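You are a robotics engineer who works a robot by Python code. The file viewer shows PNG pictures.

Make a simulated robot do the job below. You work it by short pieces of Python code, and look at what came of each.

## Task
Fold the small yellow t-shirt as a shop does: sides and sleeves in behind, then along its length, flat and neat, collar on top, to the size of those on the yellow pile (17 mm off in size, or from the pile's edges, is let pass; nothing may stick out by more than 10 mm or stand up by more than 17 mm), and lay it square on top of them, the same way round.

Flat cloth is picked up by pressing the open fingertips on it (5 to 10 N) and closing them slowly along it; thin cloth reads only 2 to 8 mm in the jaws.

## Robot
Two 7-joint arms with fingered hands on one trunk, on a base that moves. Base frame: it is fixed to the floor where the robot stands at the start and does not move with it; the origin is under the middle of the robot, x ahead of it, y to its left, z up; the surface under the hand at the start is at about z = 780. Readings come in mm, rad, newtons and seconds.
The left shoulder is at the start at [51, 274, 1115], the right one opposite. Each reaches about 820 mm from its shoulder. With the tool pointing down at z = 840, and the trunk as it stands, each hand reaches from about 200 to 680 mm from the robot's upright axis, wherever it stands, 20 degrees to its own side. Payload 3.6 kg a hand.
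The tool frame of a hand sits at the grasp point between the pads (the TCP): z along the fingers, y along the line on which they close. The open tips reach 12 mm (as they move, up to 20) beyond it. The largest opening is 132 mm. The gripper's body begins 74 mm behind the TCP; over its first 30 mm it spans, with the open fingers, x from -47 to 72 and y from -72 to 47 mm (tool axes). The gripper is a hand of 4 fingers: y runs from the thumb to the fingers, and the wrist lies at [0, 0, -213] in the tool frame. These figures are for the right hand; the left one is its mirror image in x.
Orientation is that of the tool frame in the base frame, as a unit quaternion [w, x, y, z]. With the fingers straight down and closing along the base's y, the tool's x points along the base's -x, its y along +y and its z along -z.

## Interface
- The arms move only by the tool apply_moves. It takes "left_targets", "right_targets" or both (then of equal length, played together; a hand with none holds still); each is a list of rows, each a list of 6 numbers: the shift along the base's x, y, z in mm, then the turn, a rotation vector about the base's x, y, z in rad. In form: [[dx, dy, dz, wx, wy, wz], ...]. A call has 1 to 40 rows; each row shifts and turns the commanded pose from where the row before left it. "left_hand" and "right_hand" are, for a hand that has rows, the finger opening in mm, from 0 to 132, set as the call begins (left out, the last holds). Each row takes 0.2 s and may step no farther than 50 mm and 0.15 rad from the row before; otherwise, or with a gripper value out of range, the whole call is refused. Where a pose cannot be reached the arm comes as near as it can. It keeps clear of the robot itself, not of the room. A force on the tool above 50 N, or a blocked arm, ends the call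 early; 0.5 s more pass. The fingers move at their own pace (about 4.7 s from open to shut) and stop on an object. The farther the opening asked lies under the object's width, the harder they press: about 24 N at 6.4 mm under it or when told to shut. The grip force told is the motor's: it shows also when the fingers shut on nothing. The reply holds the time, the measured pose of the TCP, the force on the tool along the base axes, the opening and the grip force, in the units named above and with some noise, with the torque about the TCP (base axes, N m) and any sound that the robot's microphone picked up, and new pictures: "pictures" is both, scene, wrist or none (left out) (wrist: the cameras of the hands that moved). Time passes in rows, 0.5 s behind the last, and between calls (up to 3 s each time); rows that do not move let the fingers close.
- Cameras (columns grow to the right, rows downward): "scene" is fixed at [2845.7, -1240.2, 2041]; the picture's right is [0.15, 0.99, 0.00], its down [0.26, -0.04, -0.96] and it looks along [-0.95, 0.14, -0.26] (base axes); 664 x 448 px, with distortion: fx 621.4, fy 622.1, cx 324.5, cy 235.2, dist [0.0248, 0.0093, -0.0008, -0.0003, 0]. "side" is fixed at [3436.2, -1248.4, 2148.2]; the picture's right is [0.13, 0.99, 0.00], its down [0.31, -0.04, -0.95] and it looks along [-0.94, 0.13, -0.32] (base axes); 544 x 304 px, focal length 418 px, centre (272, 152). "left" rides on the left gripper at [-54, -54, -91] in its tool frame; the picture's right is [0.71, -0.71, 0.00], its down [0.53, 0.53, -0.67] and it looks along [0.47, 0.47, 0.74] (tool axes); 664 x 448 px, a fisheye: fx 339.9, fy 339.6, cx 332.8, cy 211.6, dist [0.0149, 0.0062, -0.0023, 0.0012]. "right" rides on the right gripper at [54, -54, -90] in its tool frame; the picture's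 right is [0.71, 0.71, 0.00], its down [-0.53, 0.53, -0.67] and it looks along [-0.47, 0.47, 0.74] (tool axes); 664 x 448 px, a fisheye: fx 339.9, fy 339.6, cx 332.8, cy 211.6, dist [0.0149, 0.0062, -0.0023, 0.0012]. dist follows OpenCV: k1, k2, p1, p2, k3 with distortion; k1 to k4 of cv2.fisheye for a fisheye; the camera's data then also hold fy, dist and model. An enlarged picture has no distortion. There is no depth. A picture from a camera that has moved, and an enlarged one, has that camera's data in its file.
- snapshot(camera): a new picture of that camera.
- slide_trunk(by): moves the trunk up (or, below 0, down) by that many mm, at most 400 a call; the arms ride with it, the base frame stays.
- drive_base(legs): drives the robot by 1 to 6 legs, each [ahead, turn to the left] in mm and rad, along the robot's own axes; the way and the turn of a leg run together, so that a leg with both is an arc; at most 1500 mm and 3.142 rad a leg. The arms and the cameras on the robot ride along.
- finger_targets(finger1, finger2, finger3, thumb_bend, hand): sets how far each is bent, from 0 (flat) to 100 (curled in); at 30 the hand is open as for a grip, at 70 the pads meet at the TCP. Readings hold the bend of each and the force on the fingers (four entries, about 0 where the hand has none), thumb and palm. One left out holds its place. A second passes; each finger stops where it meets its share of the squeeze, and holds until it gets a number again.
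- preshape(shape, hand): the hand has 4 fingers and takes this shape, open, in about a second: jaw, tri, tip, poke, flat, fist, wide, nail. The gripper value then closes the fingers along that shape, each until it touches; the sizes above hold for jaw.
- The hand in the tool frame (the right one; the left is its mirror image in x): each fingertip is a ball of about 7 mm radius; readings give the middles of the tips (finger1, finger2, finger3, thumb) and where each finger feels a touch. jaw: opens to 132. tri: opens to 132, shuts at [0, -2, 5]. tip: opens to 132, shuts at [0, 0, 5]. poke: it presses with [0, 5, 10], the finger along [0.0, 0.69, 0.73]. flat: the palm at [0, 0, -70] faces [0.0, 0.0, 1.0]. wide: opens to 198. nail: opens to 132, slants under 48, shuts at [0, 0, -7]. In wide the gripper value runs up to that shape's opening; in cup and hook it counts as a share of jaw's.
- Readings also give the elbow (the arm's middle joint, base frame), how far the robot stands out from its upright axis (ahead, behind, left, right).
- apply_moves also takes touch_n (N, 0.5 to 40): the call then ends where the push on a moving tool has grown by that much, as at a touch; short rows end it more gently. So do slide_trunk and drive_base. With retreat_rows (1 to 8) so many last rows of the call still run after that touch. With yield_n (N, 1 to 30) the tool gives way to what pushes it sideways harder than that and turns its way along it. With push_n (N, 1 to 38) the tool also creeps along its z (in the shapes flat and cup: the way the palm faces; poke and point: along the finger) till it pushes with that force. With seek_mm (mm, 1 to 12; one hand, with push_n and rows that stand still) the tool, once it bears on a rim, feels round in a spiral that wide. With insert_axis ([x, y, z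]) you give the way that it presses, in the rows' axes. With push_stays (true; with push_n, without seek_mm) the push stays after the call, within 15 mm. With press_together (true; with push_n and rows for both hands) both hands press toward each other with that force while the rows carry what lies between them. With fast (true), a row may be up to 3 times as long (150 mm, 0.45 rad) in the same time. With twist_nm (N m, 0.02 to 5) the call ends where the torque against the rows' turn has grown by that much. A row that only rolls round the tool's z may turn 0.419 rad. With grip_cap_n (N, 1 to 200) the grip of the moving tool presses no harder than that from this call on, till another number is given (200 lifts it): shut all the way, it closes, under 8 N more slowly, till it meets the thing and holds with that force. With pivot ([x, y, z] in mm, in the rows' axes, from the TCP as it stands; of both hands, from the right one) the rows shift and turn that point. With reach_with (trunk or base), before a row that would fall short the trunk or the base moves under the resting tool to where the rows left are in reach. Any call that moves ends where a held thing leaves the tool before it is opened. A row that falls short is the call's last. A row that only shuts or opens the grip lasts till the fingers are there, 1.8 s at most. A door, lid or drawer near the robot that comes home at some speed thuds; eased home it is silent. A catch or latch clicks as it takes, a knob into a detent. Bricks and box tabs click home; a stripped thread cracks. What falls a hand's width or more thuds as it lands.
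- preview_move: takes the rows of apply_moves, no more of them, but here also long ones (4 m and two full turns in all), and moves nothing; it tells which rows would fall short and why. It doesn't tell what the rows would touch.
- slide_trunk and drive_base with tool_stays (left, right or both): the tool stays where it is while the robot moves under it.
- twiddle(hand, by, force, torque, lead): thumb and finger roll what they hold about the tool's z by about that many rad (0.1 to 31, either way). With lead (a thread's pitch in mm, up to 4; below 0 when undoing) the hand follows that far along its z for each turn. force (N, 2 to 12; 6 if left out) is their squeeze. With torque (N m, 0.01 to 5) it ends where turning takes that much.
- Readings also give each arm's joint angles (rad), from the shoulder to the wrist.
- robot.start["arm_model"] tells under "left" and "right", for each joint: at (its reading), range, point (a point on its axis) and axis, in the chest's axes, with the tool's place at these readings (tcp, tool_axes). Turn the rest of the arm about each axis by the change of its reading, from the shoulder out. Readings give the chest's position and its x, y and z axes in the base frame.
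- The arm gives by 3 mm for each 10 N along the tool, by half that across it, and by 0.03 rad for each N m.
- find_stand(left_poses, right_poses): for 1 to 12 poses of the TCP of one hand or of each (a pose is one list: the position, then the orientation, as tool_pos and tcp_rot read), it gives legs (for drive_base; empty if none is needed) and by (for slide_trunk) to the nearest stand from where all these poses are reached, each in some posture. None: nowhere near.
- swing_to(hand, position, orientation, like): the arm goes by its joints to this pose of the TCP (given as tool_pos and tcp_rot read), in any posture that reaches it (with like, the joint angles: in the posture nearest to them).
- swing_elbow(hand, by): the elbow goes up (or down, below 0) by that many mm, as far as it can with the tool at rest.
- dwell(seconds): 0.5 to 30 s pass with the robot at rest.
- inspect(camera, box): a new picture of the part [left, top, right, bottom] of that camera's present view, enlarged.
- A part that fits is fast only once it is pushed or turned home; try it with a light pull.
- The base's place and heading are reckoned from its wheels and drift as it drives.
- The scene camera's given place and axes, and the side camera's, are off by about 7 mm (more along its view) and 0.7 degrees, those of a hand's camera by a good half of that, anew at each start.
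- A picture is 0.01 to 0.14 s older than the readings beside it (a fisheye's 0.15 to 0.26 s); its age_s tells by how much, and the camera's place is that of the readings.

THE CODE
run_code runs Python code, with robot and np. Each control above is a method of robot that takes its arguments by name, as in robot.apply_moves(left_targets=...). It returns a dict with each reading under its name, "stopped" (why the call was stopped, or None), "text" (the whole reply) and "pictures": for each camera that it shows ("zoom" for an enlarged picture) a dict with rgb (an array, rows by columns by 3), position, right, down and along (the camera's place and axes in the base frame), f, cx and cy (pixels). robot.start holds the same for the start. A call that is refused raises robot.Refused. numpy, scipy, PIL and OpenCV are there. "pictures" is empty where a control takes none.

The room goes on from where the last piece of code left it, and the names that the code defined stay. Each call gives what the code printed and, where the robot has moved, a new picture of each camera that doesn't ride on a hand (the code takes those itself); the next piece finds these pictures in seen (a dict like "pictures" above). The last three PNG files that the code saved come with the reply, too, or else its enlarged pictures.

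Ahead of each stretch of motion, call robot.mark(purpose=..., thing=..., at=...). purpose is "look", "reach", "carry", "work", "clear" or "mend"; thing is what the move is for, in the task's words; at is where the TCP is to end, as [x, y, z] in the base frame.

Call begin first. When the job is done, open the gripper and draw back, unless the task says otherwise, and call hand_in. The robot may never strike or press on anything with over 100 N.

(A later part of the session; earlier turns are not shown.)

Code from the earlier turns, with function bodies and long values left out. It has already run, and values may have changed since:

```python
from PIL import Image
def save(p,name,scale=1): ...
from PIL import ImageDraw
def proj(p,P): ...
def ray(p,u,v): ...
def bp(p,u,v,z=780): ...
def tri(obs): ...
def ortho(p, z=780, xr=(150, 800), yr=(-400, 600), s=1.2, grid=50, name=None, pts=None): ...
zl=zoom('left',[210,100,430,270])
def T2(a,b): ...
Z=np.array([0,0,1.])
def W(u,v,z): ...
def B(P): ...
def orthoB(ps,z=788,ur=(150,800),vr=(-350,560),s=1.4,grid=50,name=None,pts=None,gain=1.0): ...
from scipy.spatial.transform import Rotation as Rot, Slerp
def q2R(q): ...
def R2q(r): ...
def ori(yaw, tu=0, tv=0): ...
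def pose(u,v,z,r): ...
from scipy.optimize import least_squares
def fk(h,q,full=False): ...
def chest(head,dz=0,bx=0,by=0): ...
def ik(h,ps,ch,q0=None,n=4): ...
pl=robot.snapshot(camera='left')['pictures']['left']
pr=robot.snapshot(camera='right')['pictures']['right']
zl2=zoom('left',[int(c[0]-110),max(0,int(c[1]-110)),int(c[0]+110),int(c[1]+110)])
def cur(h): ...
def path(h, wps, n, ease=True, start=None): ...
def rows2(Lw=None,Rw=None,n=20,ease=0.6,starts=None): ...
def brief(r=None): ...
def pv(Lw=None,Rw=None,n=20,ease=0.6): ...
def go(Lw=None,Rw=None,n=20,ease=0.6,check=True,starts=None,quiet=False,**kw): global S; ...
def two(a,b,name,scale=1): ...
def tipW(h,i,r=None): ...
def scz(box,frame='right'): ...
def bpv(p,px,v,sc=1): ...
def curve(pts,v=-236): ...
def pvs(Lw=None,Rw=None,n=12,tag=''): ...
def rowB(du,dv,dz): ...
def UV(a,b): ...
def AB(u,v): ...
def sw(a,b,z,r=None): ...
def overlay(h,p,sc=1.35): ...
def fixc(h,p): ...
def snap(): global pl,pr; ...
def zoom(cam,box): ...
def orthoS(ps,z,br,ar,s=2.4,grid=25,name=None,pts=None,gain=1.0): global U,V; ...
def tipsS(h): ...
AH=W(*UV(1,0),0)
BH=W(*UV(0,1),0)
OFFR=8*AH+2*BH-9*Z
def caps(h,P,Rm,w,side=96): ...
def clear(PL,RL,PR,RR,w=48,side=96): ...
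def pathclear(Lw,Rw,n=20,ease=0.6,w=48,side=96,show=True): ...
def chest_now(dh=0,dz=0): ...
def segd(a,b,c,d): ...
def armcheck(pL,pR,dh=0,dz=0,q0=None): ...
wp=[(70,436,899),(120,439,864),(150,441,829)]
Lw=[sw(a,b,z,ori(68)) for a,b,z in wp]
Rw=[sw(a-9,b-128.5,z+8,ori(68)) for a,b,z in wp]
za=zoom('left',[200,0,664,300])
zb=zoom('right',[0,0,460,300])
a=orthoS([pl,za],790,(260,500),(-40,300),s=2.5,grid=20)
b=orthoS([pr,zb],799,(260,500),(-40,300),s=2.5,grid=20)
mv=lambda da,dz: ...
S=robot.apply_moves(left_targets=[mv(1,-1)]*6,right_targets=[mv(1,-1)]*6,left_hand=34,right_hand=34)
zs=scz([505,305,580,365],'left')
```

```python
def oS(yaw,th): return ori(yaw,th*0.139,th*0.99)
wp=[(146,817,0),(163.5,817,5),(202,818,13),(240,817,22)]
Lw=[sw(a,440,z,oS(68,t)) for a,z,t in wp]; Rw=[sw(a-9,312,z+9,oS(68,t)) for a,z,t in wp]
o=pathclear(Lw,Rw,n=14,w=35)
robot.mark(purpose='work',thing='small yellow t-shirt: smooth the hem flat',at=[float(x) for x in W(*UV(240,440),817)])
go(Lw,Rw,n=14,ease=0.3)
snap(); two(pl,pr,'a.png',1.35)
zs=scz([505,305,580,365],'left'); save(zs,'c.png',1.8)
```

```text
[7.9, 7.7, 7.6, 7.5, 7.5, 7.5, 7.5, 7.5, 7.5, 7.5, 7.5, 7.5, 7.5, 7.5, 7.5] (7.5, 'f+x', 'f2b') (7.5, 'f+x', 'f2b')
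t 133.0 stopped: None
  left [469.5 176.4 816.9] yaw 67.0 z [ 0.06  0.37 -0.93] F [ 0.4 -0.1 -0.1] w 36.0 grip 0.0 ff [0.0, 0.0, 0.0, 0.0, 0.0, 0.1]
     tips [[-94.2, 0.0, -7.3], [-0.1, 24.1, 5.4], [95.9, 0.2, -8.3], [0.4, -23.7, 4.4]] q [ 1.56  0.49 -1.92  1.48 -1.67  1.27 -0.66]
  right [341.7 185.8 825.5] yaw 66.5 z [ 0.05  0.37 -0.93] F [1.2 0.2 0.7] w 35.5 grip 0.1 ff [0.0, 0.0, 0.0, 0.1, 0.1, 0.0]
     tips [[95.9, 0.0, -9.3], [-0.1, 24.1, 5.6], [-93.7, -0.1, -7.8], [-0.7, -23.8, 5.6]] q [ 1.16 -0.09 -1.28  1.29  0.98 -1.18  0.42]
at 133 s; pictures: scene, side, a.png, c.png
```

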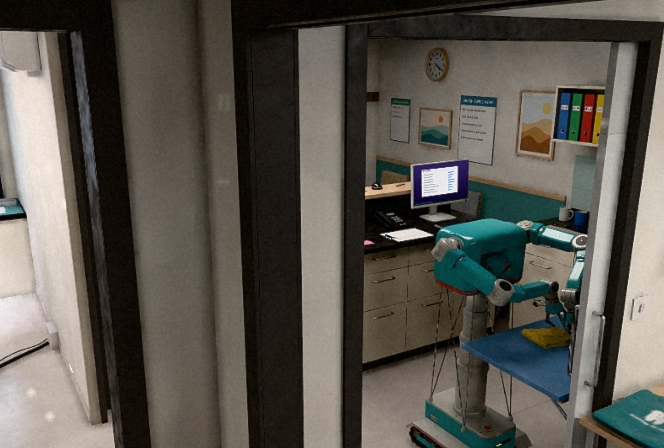

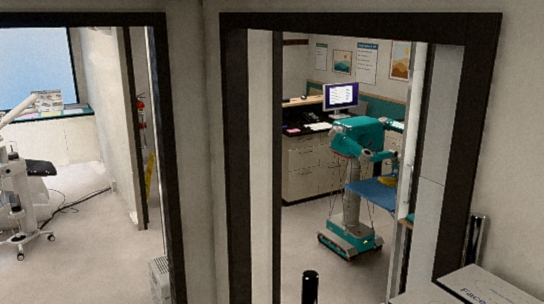

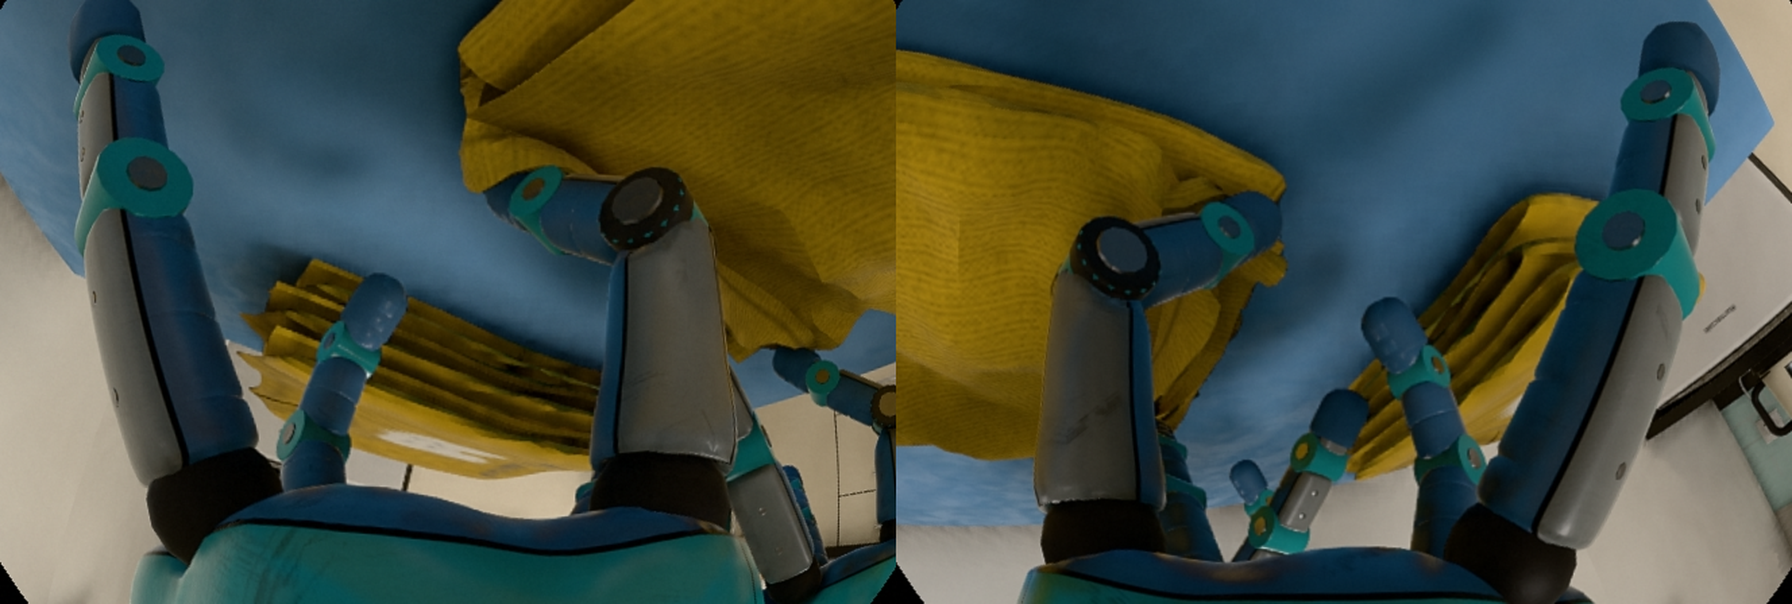

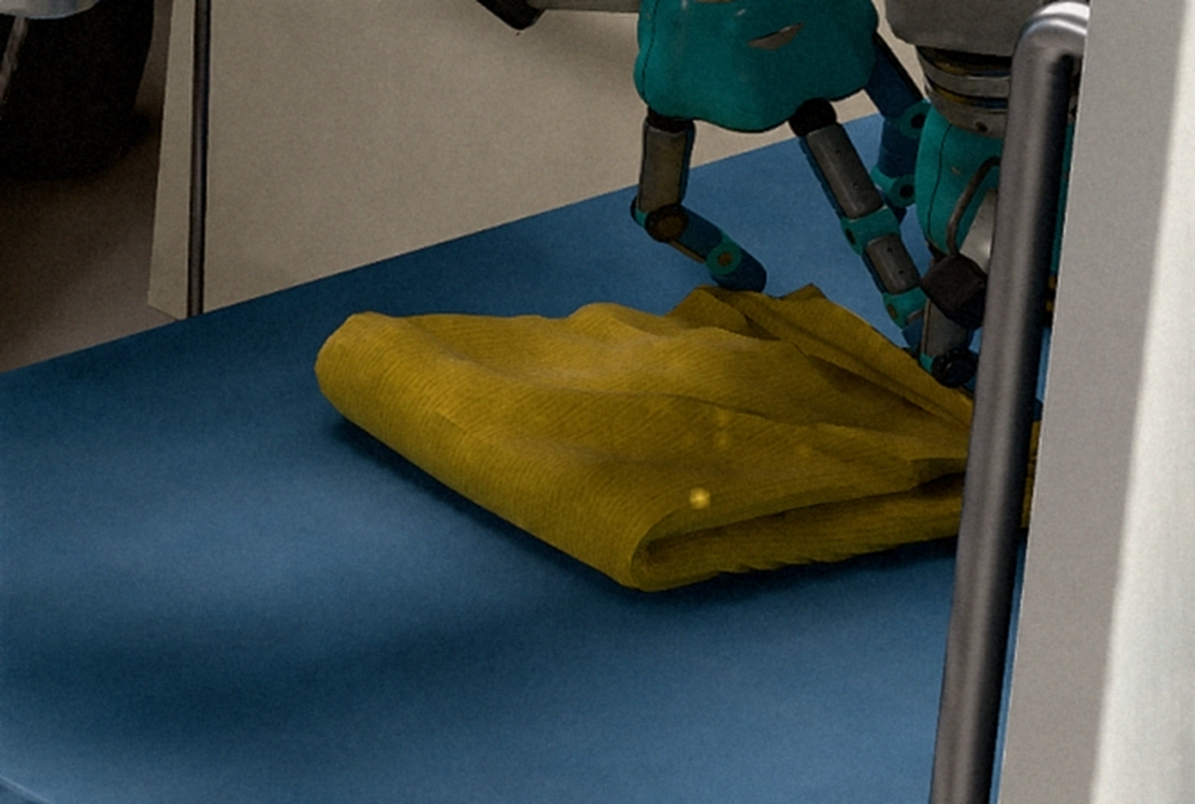

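```python
brief()
wp=[(259,817,27),(262,850,27),(190,915,12),(100,925,0)]
Lw=[sw(a,440,z,oS(68,t)) for a,z,t in wp]; Rw=[sw(a-9,311,z+9,oS(68,t)) for a,z,t in wp]
o=pathclear(Lw,Rw,n=16,w=50)
robot.mark(purpose='clear',thing='small yellow t-shirt',at=[float(x) for x in W(*UV(100,440),925)])
go(Lw[:1],Rw[:1],n=3,ease=0,quiet=True)
go(Lw[1:],Rw[1:],n=12,ease=0.5,left_hand=56,right_hand=56)
snap(); za=zoom('left',[100,0,560,350]); zb=zoom('right',[100,0,560,350])
a=orthoS([pl,za],795,(260,500),(-40,300),s=2.5,grid=20); b=orthoS([pr,zb],804,(260,500),(-40,300),s=2.5,grid=20); two(a,b,'b.png')
two(pl,pr,'a.png',1.35)
zs=scz([510,312,580,360],'left'); save(zs,'c.png',1.8)
print(AB(*B(pl['position'])[:2]),pl['position'][2],AB(*B(pr['position'])[:2]),pr['position'][2])
```

```text
t 133.0 stopped: None
  left [469.5 176.4 816.9] yaw 67.0 z [ 0.06  0.37 -0.93] F [ 0.4 -0.1 -0.1] w 36.0 grip 0.0 ff [0.0, 0.0, 0.0, 0.0, 0.0, 0.1]
     tips [[-94.2, 0.0, -7.3], [-0.1, 24.1, 5.4], [95.9, 0.2, -8.3], [0.4, -23.7, 4.4]] q [ 1.56  0.49 -1.92  1.48 -1.67  1.27 -0.66]
  right [341.7 185.8 825.5] yaw 66.5 z [ 0.05  0.37 -0.93] F [1.2 0.2 0.7] w 35.5 grip 0.1 ff [0.0, 0.0, 0.0, 0.1, 0.1, 0.0]
     tips [[95.9, 0.0, -9.3], [-0.1, 24.1, 5.6], [-93.7, -0.1, -7.8], [-0.7, -23.8, 5.6]] q [ 1.16 -0.09 -1.28  1.29  0.98 -1.18  0.42]
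[7.9, 8.5, 9.1, 9.1, 9.1, 9.1, 9.1, 9.1, 9.1, 9.1, 9.1, 9.1, 9.1, 9.1, 9.1, 9.1, 9.1] (7.9, 'f+x', 'f2b') (9.1, 'f+x', 'f2b')
t 137.1 stopped: None
  left [448.8  36.8 925.1] yaw 68.1 z [-0. -0. -1.] F [-0.1  0.   0.1] w 56.3 grip 0.2 ff [0.0, 0.0, 0.0, 0.0, 0.0, 0.1]
     tips [[-94.2, 0.0, -7.3], [-0.3, 34.5, 4.7], [95.9, 0.2, -8.3], [0.4, -34.6, 4.7]] q [ 1.68  0.5  -1.64  1.54 -1.41  1.23 -0.66]
  right [320.2  46.4 933.6] yaw 68.2 z [ 0.    0.01 -1.  ] F [0.  0.3 0.2] w 57.0 grip 0.1 ff [0.0, 0.0, 0.1, 0.1, 0.0, 0.0]
     tips [[95.9, 0.0, -9.3], [-0.7, 34.8, 4.9], [-93.7, -0.1, -7.8], [0.2, -34.2, 4.8]] q [ 1.32  0.16 -1.16  1.73  1.3  -1.75  0.6 ]
(np.float64(34.853688242467086), np.float64(475.33926324591164)) 1017.51789 (np.float64(53.87664649692462), np.float64(240.68813429951012)) 1020.46754
at 137 s; pictures: scene, side, b.png, a.png, c.png
```

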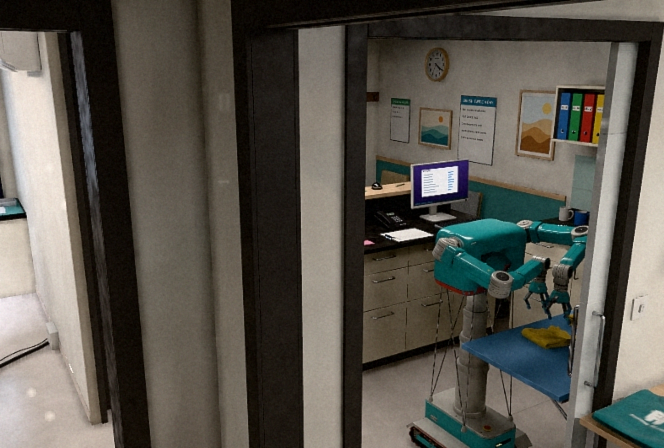

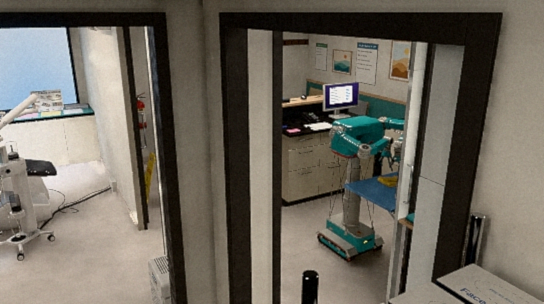

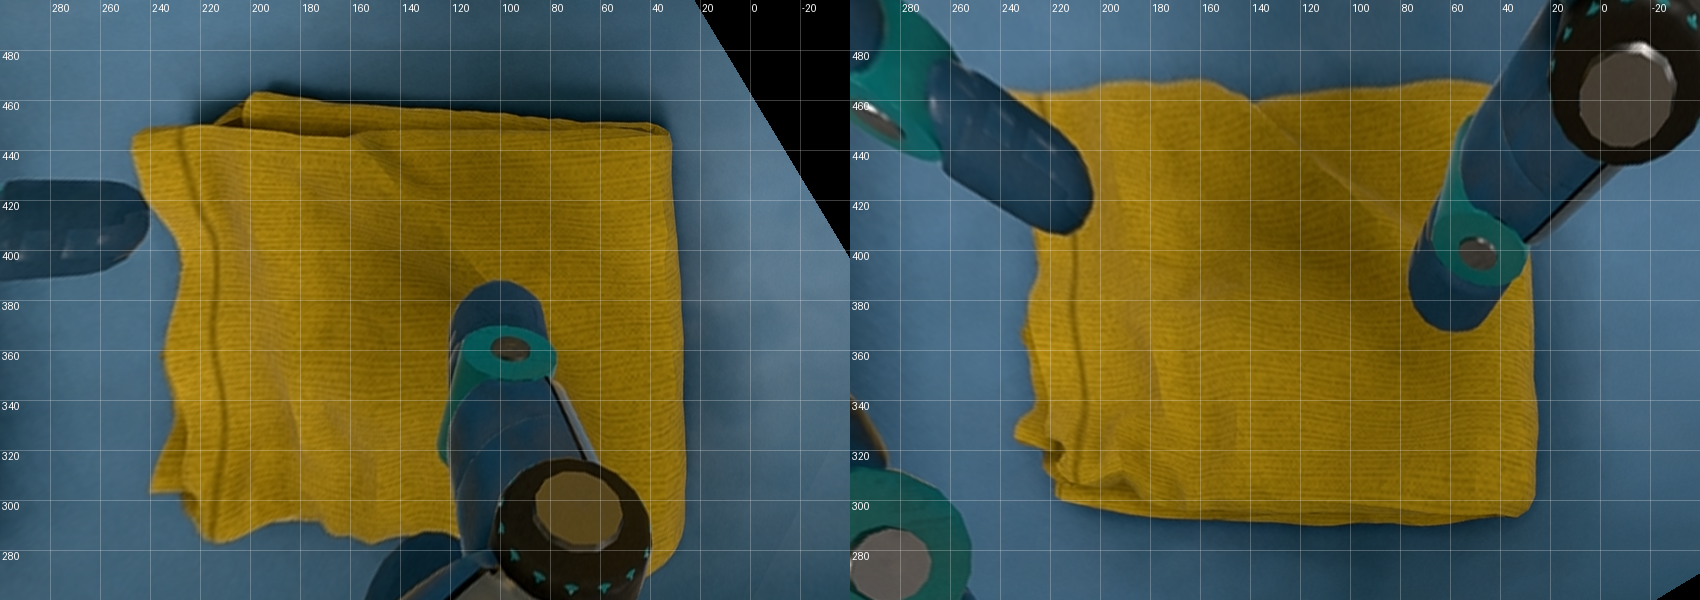

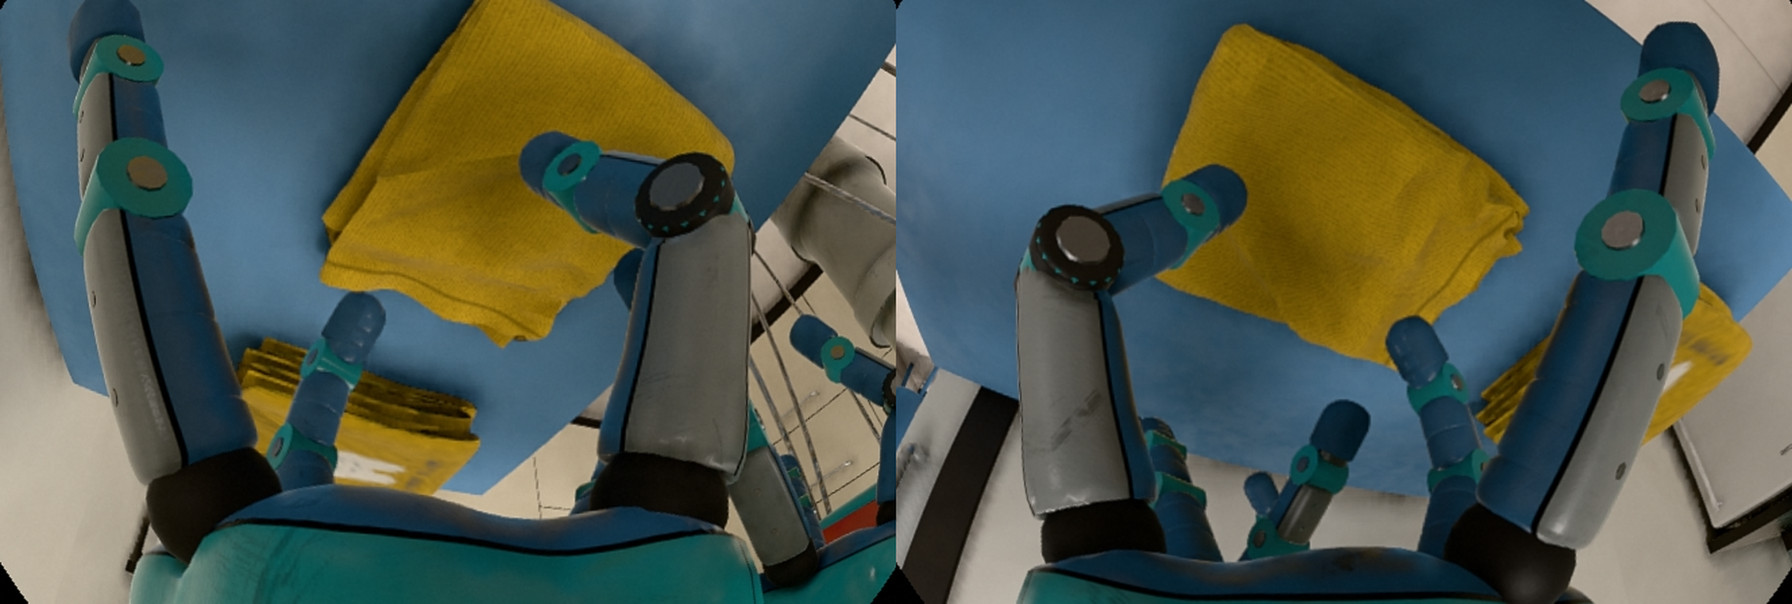

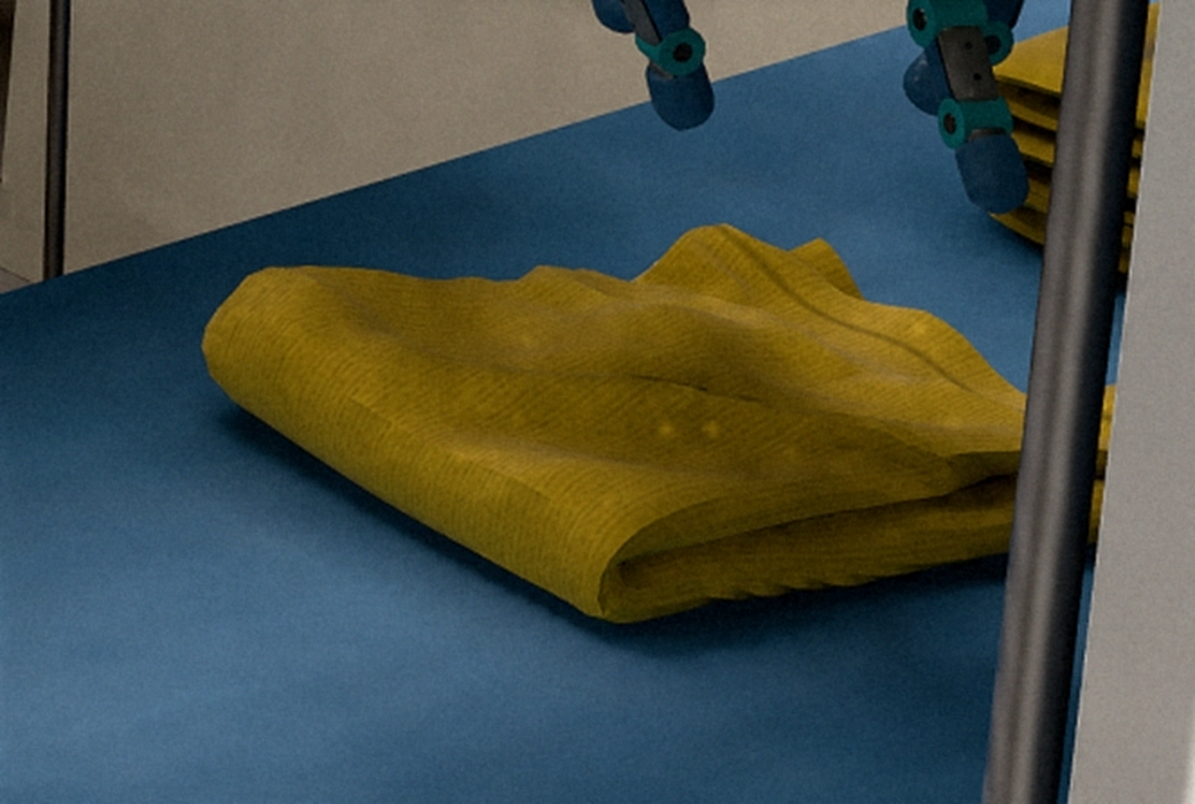

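```python
c=proj(pl,W(430,340,825)); print(c)
zpl=zoom('left',[int(c[0]-110),int(c[1]-100),int(c[0]+110),min(448,int(c[1]+100))]); save(zpl,'a.png',1.7)
c=proj(pr,W(400,340,834)); print(c)
zpr=zoom('right',[int(c[0]-110),int(c[1]-110),min(664,int(c[0]+110)),int(c[1]+110)]); save(zpr,'b.png',1.7)
zl_c=fixc('left',zl); zl2_c=fixc('left',zl2)
ims=[orthoB([p],z=836,ur=(290,560),vr=(230,490),s=2.4,grid=20,gain=1.2) for p in (zl_c,zl2_c,zpl)]
I=Image.new('RGB',(sum(i.width for i in ims),ims[0].height)); x=0
for i in ims: I.paste(i,(x,0)); x+=i.width
I.save('c.png')
```

```text
[245.65384936 327.32690754]
[546.82904553 278.79866086]
at 137 s; pictures: a.png, b.png, c.png
```

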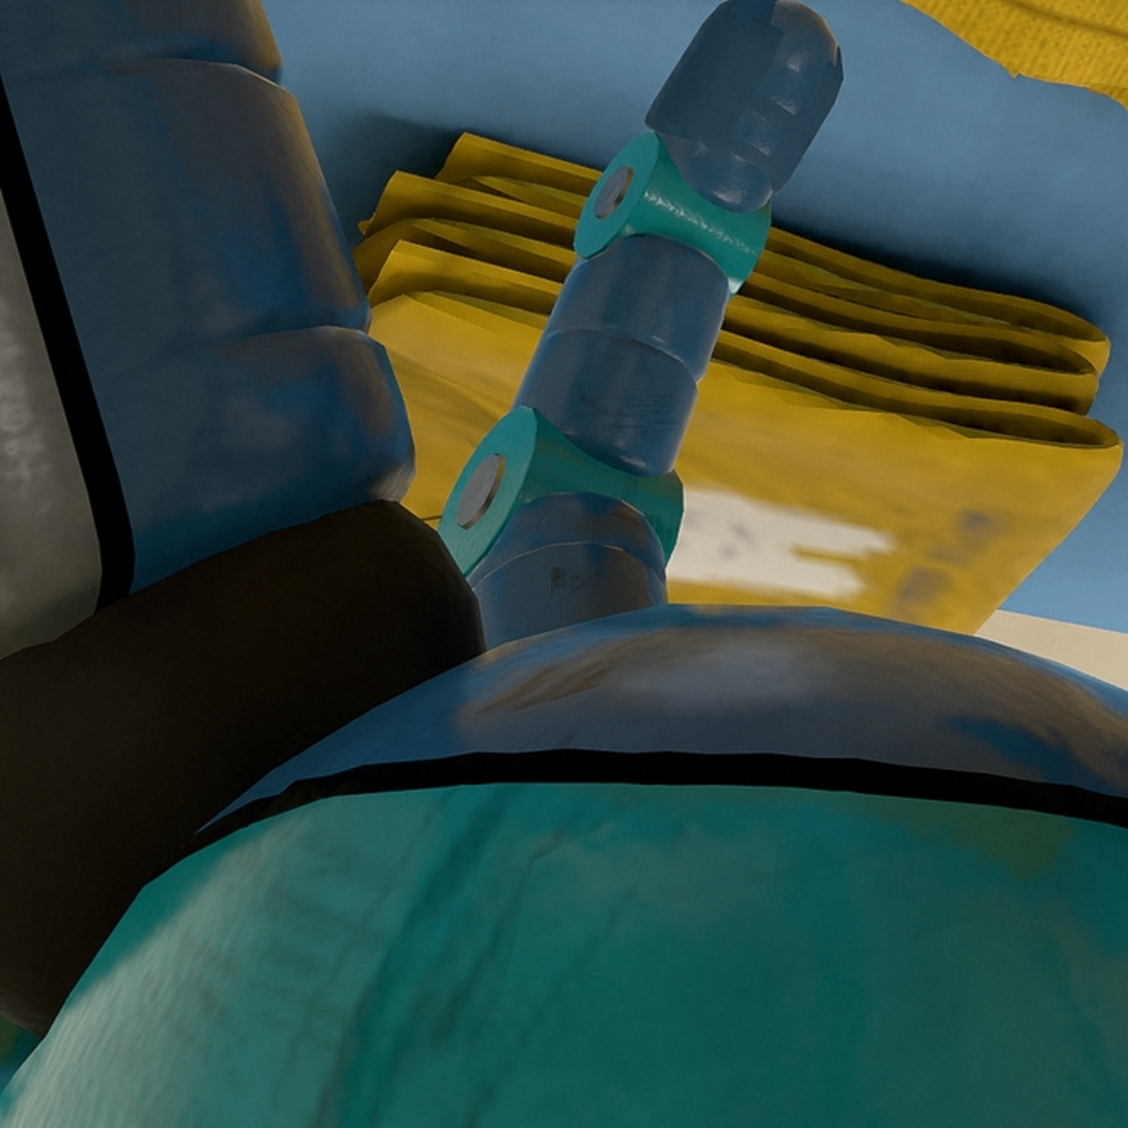

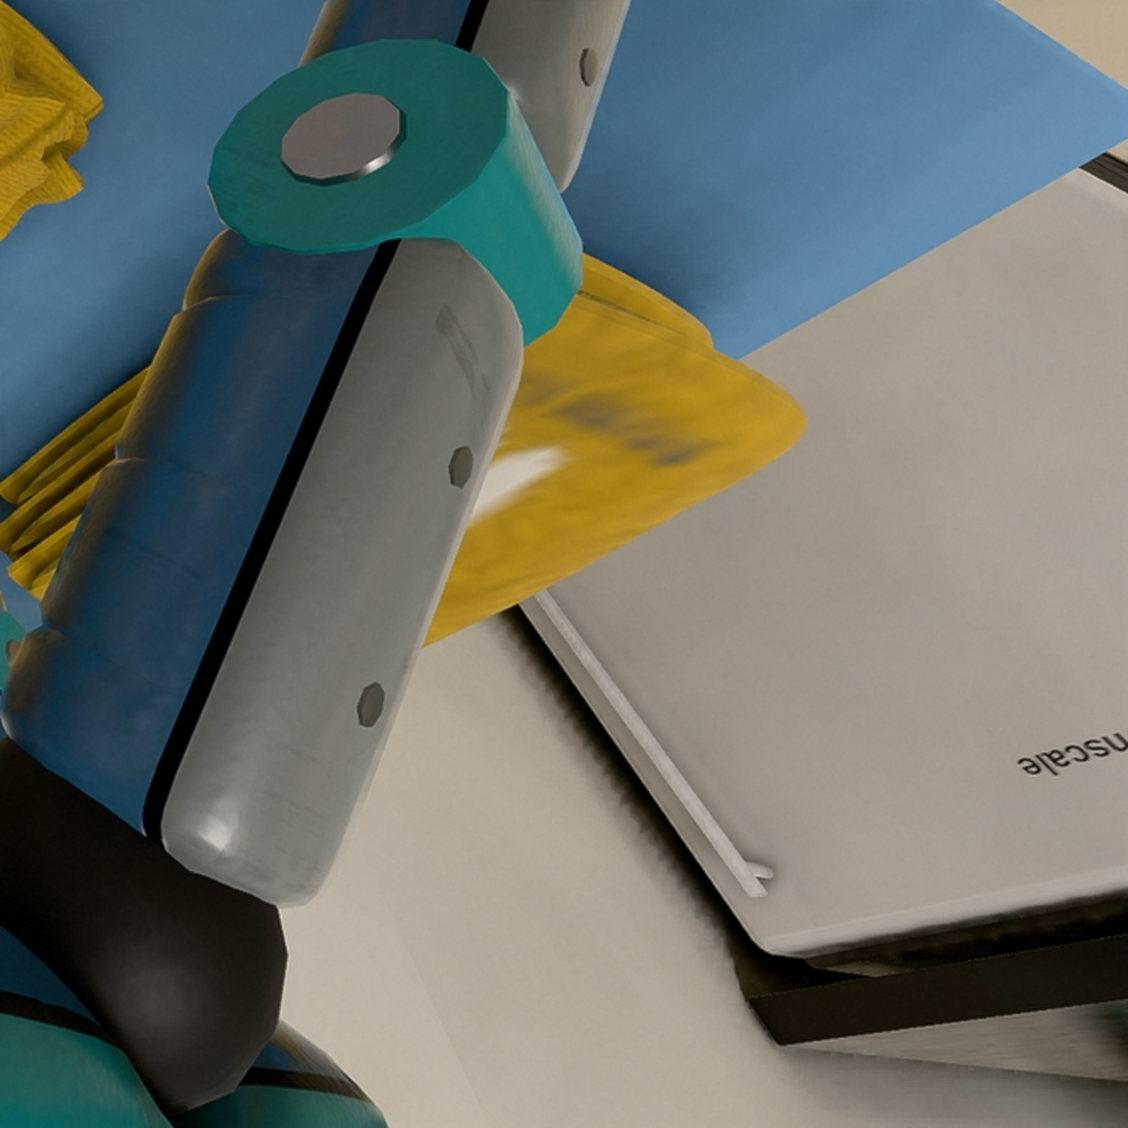

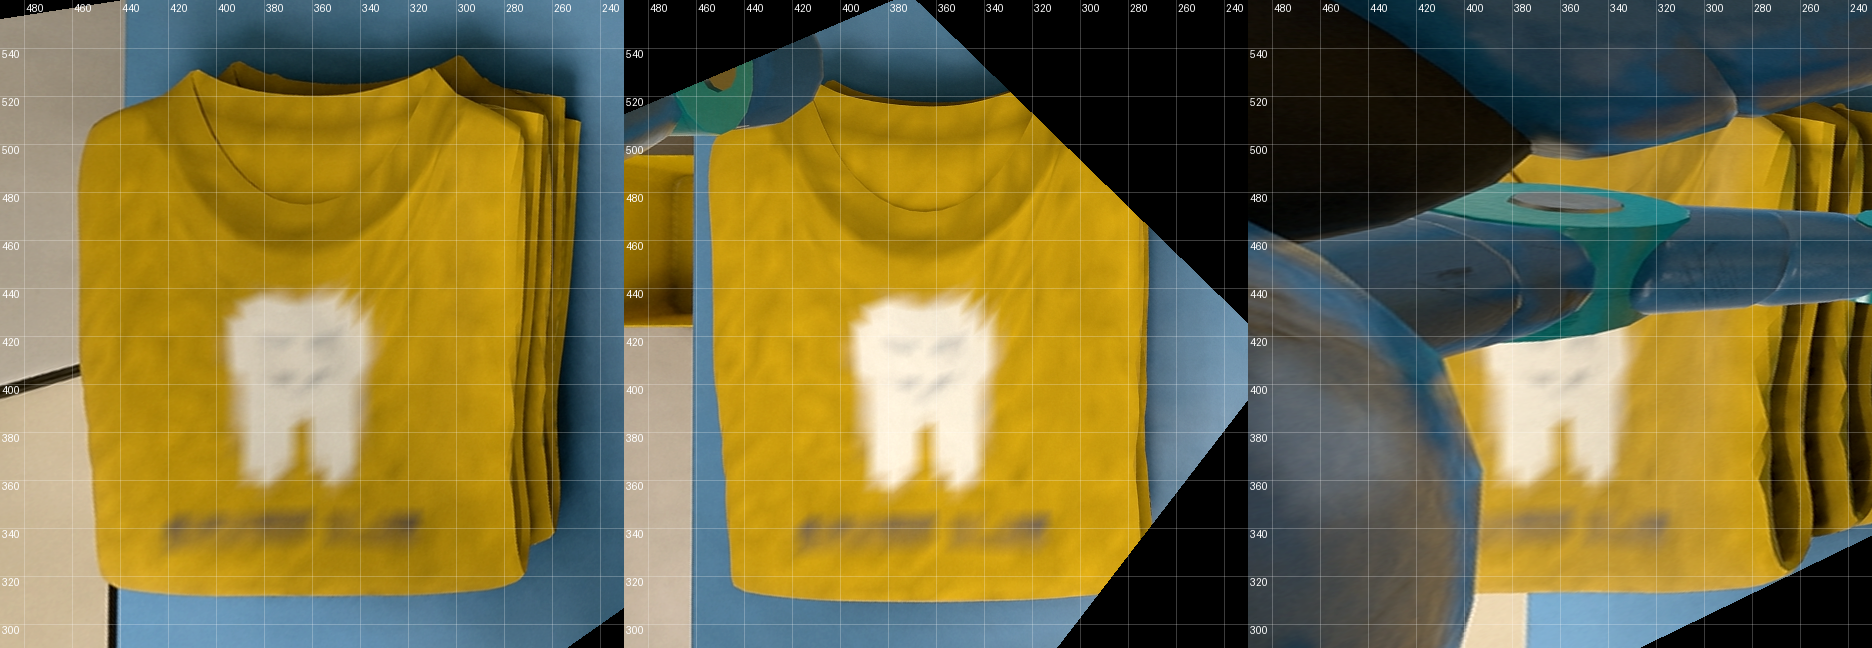

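```python
def ov2(p,h,off,sc):
    I=Image.fromarray(np.asarray(p['rgb']).astype(np.uint8)); I=I.resize((int(I.width*sc),int(I.height*sc)),Image.LANCZOS); D=ImageDraw.Draw(I)
    for i in range(4):
        P=tipW(h,i)+off; d=P-p['position']; d/=np.linalg.norm(d); e1=np.cross(d,[0,0,1.]); e1/=np.linalg.norm(e1); e2=np.cross(d,e1)
        t=np.linspace(0,2*np.pi,30); C=P+7*(np.cos(t)[:,None]*e1+np.sin(t)[:,None]*e2)
        D.line([tuple(q) for q in (proj(p,C)+.5)*sc],fill=(255,0,0),width=1)
    return I
z1=zoom('left',[540,190,664,310]); z2=zoom('right',[220,270,370,420])
two(ov2(z1,'right',OFFR,1.2),ov2(z2,'left',-OFFR,1.2),'a.png')
zz=zoom('left',[330,200,664,400]); zy=zoom('right',[330,0,664,260])
a=orthoB([pl,zz],z=777,ur=(170,330),vr=(-120,520),s=2.4,grid=20); b=orthoB([pr,zy],z=786,ur=(170,330),vr=(-120,520),s=2.4,grid=20)
I=Image.new('RGB',(a.width,a.height*2)); I.paste(a,(0,0)); I.paste(b,(0,a.height)); I.save('b.png')
```

```text
at 137 s; pictures: a.png, b.png
```

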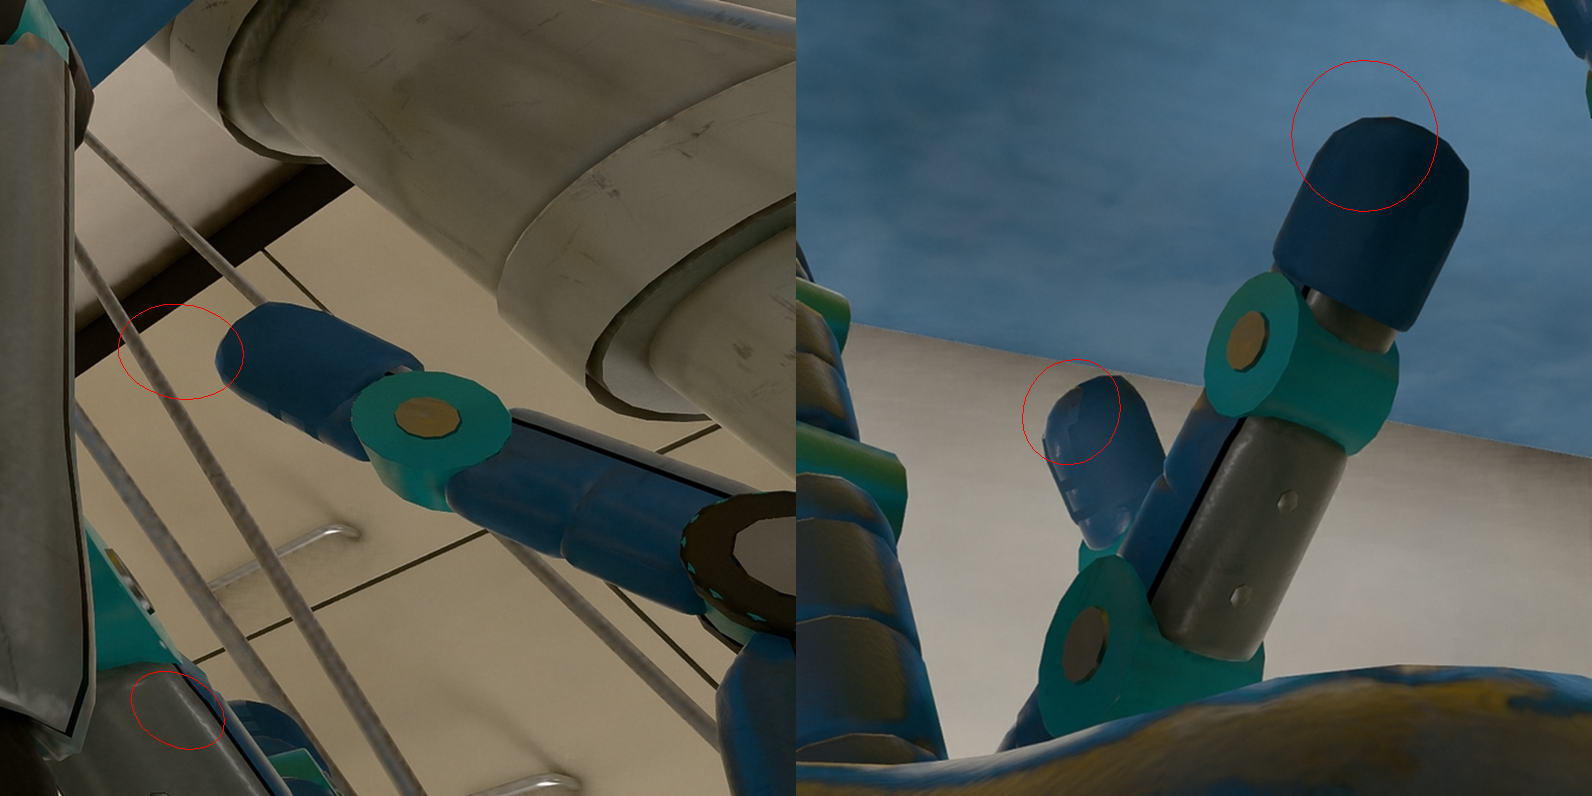

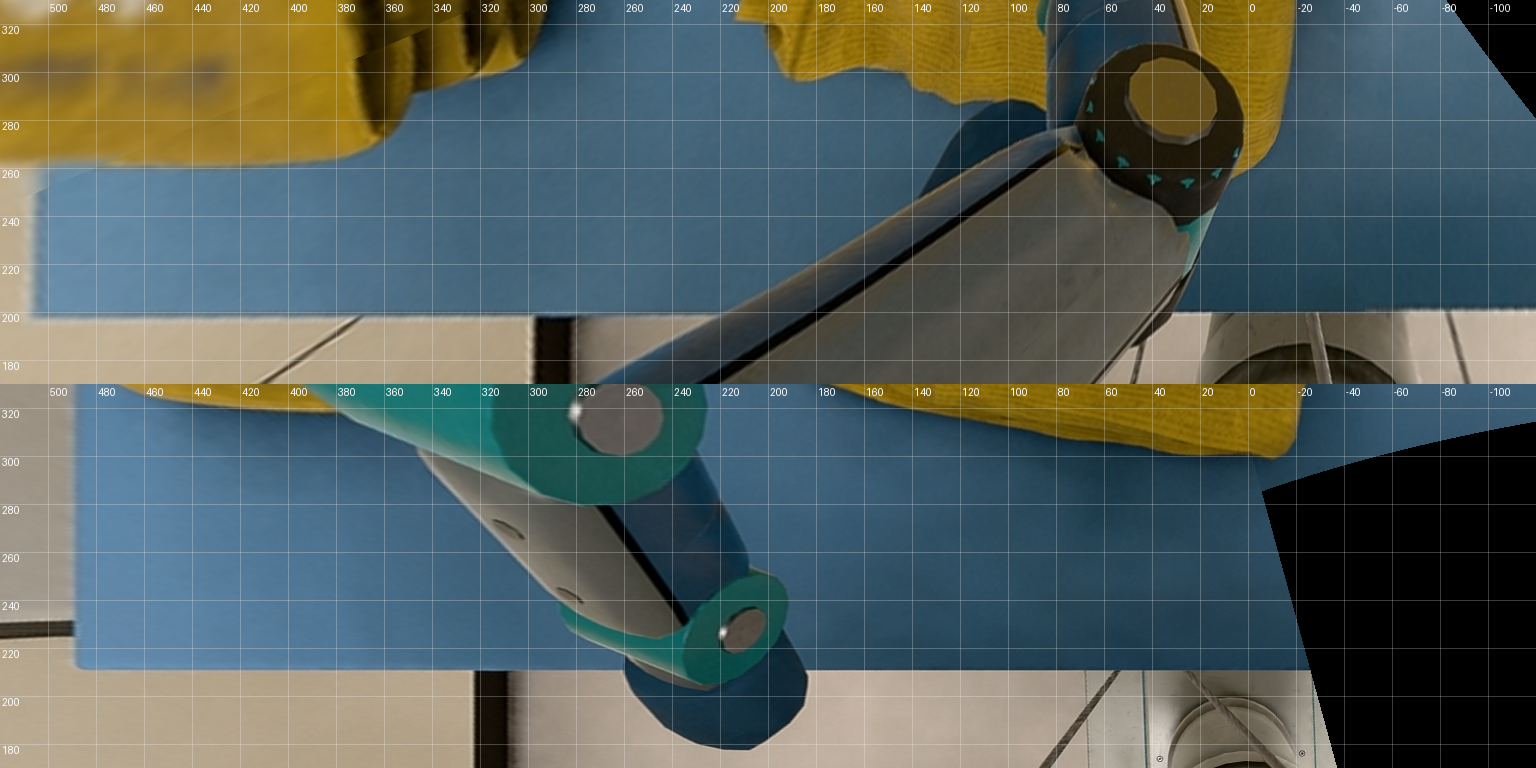

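```python
ob=[(z1,'right',3,(278,352),1),(z2,'left',2,(594,193),-1),(z2,'left',3,(299,428),-1)]
def f(o):
    r=[]
    for p,h,i,px,s in ob:
        P=tipW(h,i)+s*(o[0]*AH+o[1]*BH+o[2]*Z); d=ray(p,px[0]/1.2-.5,px[1]/1.2-.5); w=P-p['position']; r+=list(w-(w@d)*d)
    return r
r=least_squares(f,[8,2,-9]); print('right->left offset (a,b,z)',r.x.round(1),'res',np.round(r.fun,1))
for zf in (-9,-7):
    r2=least_squares(lambda o:f([o[0],o[1],zf]),[8,2]); print(zf,r2.x.round(1),np.round(r2.fun,1))
# near edge of the bundle as both cameras see it
print(B(pl['position']),B(pr['position']))
```

```text
right->left offset (a,b,z) [-19.   -1.5 -10.4] res [  5.2 -17.7  -5.9 -11.7  15.    3.9  16.8 -32.6  -9.8]
-9 [-19.3  -2.1] [  4.5 -18.2  -4.6 -11.9  14.6   3.2  16.5 -32.8 -10.8]
-7 [-19.7  -3. ] [  3.6 -18.8  -2.7 -12.3  14.1   2.2  15.9 -33.  -12.1]
[ 475.56399008  -31.63994473 1017.51789   ] [ 245.84395388   19.85500866 1020.46754   ]
at 137 s; pictures: none, as the robot has not moved
```

```python
for p,h,s in ((z1,'right',1),(z2,'left',-1)):
    print(h,[((proj(p,tipW(h,i)+s*OFFR)+.5)*1.2).round() for i in range(4)])
def near(p,h,s,px): return int(np.argmin([np.linalg.norm((proj(p,tipW(h,i)+s*OFFR)+.5)*1.2-px) for i in range(4)]))
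ob=[(z1,'right',near(z1,'right',1,(181,352)),(278,352),1),(z2,'left',near(z2,'left',-1,(569,136)),(594,193),-1),(z2,'left',near(z2,'left',-1,(275,412)),(299,428),-1)]
print([o[2] for o in ob])
r=least_squares(f,[8,2,-9]); print('right->left offset (a,b,z)',r.x.round(1),'res',np.round(r.fun,1))
for zf in (-9,-7):
    r2=least_squares(lambda o:f([o[0],o[1],zf]),[8,2]); print(zf,r2.x.round(1),np.round(r2.fun,1))
```

```text
right [array([177., 710.]), array([-250.,  530.]), array([-341.,  192.]), array([179., 351.])]
left [array([-268.,  601.]), array([276., 411.]), array([569., 135.]), array([-178.,  239.])]
[3, 2, 1]
right->left offset (a,b,z) [ 0.1 -7.4 -7.1] res [-0.   0.   0.   0.1 -0.6 -0.6 -0.1  0.6  0.6]
-9 [ 0.5 -6.6] [ 0.9  0.6 -1.8  0.5 -0.2  0.3  0.4  0.8  1.9]
-7 [ 0.1 -7.5] [-0.1 -0.   0.1  0.1 -0.7 -0.7 -0.1  0.6  0.6]
at 137 s; pictures: none, as the robot has not moved
```

```python
OFFR=0*AH-7.4*BH-7.1*Z
def virt(w,dh,dz):
    x,y,hd=S['robot x, y, heading']; o=np.array([x+46*np.cos(hd),y+46*np.sin(hd),0]); Rz=Rot.from_rotvec([0,0,-dh])
    P=o+Rz.apply(W(*w[:3])-o)-[0,0,dz]; b=B(P); return (b[0],b[1],b[2],Rz*w[3])
def pvv(Lw,Rw,dh=0,dz=0,n=20,tag=''):
    pvs([virt(w,dh,dz) for w in Lw],[virt(w,dh,dz) for w in Rw],n=n,tag=f'{tag} dh={dh} dz={dz}:')
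for th in (30,40,50):
    for dh,dz in ((0,0),(0,-90),(-0.15,0)):
        pvv([sw(20,432,850,oS(70,th)),sw(42,432,803,oS(70,th))],[sw(15,311,857,oS(70,th)),sw(37,311,810,oS(70,th))],dh,dz,n=10,tag=f'pick {th}')
```

```text
pick 30 dh=0 dz=0: left hand would fall short: row 6, 7 (row 6: the arm would meet the robot's body; short by 7.0 mm and 0.035 rad; the last pose is in reach with the trunk moved by -300.0 mm)
pick 30 dh=0 dz=-90: every row is in reach
pick 30 dh=-0.15 dz=0: every row is in reach
pick 40 dh=0 dz=0: left hand would fall short: row 5, 6, 7 (row 5: the arm would meet the robot's body; short by 7.0 mm and 0.052 rad; the last pose is in reach with the trunk moved by -350.0 mm)
pick 40 dh=0 dz=-90: left hand would fall short: row 5, 7 (row 5: the arm would meet the robot's body; short by 8.0 mm and 0.105 rad; no clear posture reaches the last pose from here; it does with the base 100.0 mm ahead and 0.0 to the left and the trunk moved by -300.0; it does with the tool turned by [-0.524, -0.035, 0.07] rad about the base axes)
pick 40 dh=-0.15 dz=0: left hand would fall short: row 7 (row 7: the arm would meet the robot's body; short by 6.0 mm and 0.035 rad; the last pose is in reach with the trunk moved by -300.0 mm)
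pick 50 dh=0 dz=0: left hand would fall short: row 4, 5, 6, 7 (row 4: the arm would meet the robot's body; short by 8.0 mm and 0.052 rad; no clear posture reaches the last pose from here)
pick 50 dh=0 dz=-90: left hand would fall short: row 4, 5, 6, 7 (row 4: the arm would meet the robot's body; short by 5.0 mm and 0.052 rad; no clear posture reaches the last pose from here)
pick 50 dh=-0.15 dz=0: left hand would fall short: row 6, 7, 8 (row 6: the arm would meet the robot's body; short by 6.0 mm and 0.07 rad; the last pose is in reach with the trunk moved by -350.0 mm)
at 137 s; pictures: scene, side
```

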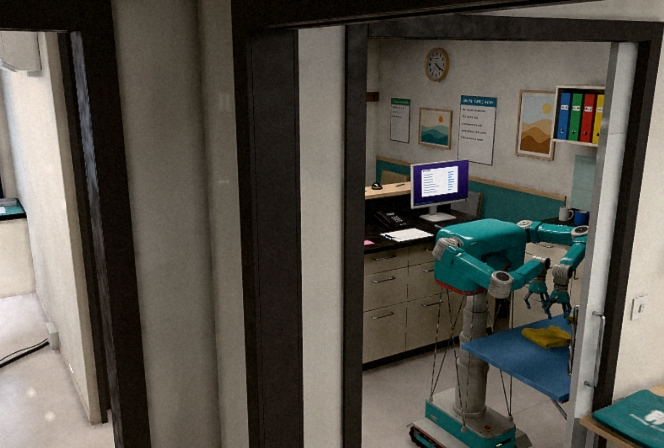

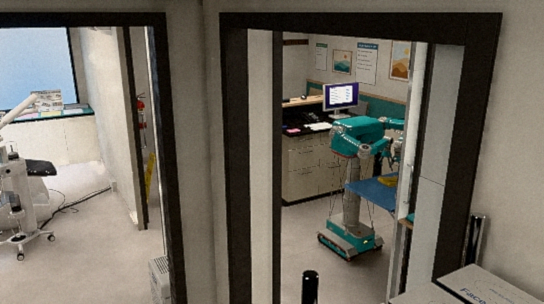

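```python
snap()
two(pl,pr,'h.png',1.3)
a=orthoS(pl,800,(230,530),(-40,300),s=2.2); b=orthoS(pr,808,(230,530),(-40,300),s=2.2)
two(a,b,'o.png')
z=scz([440,270,620,400],'left'); save(z,'s.png')
```

```text
at 137 s; pictures: h.png, o.png, s.png
```

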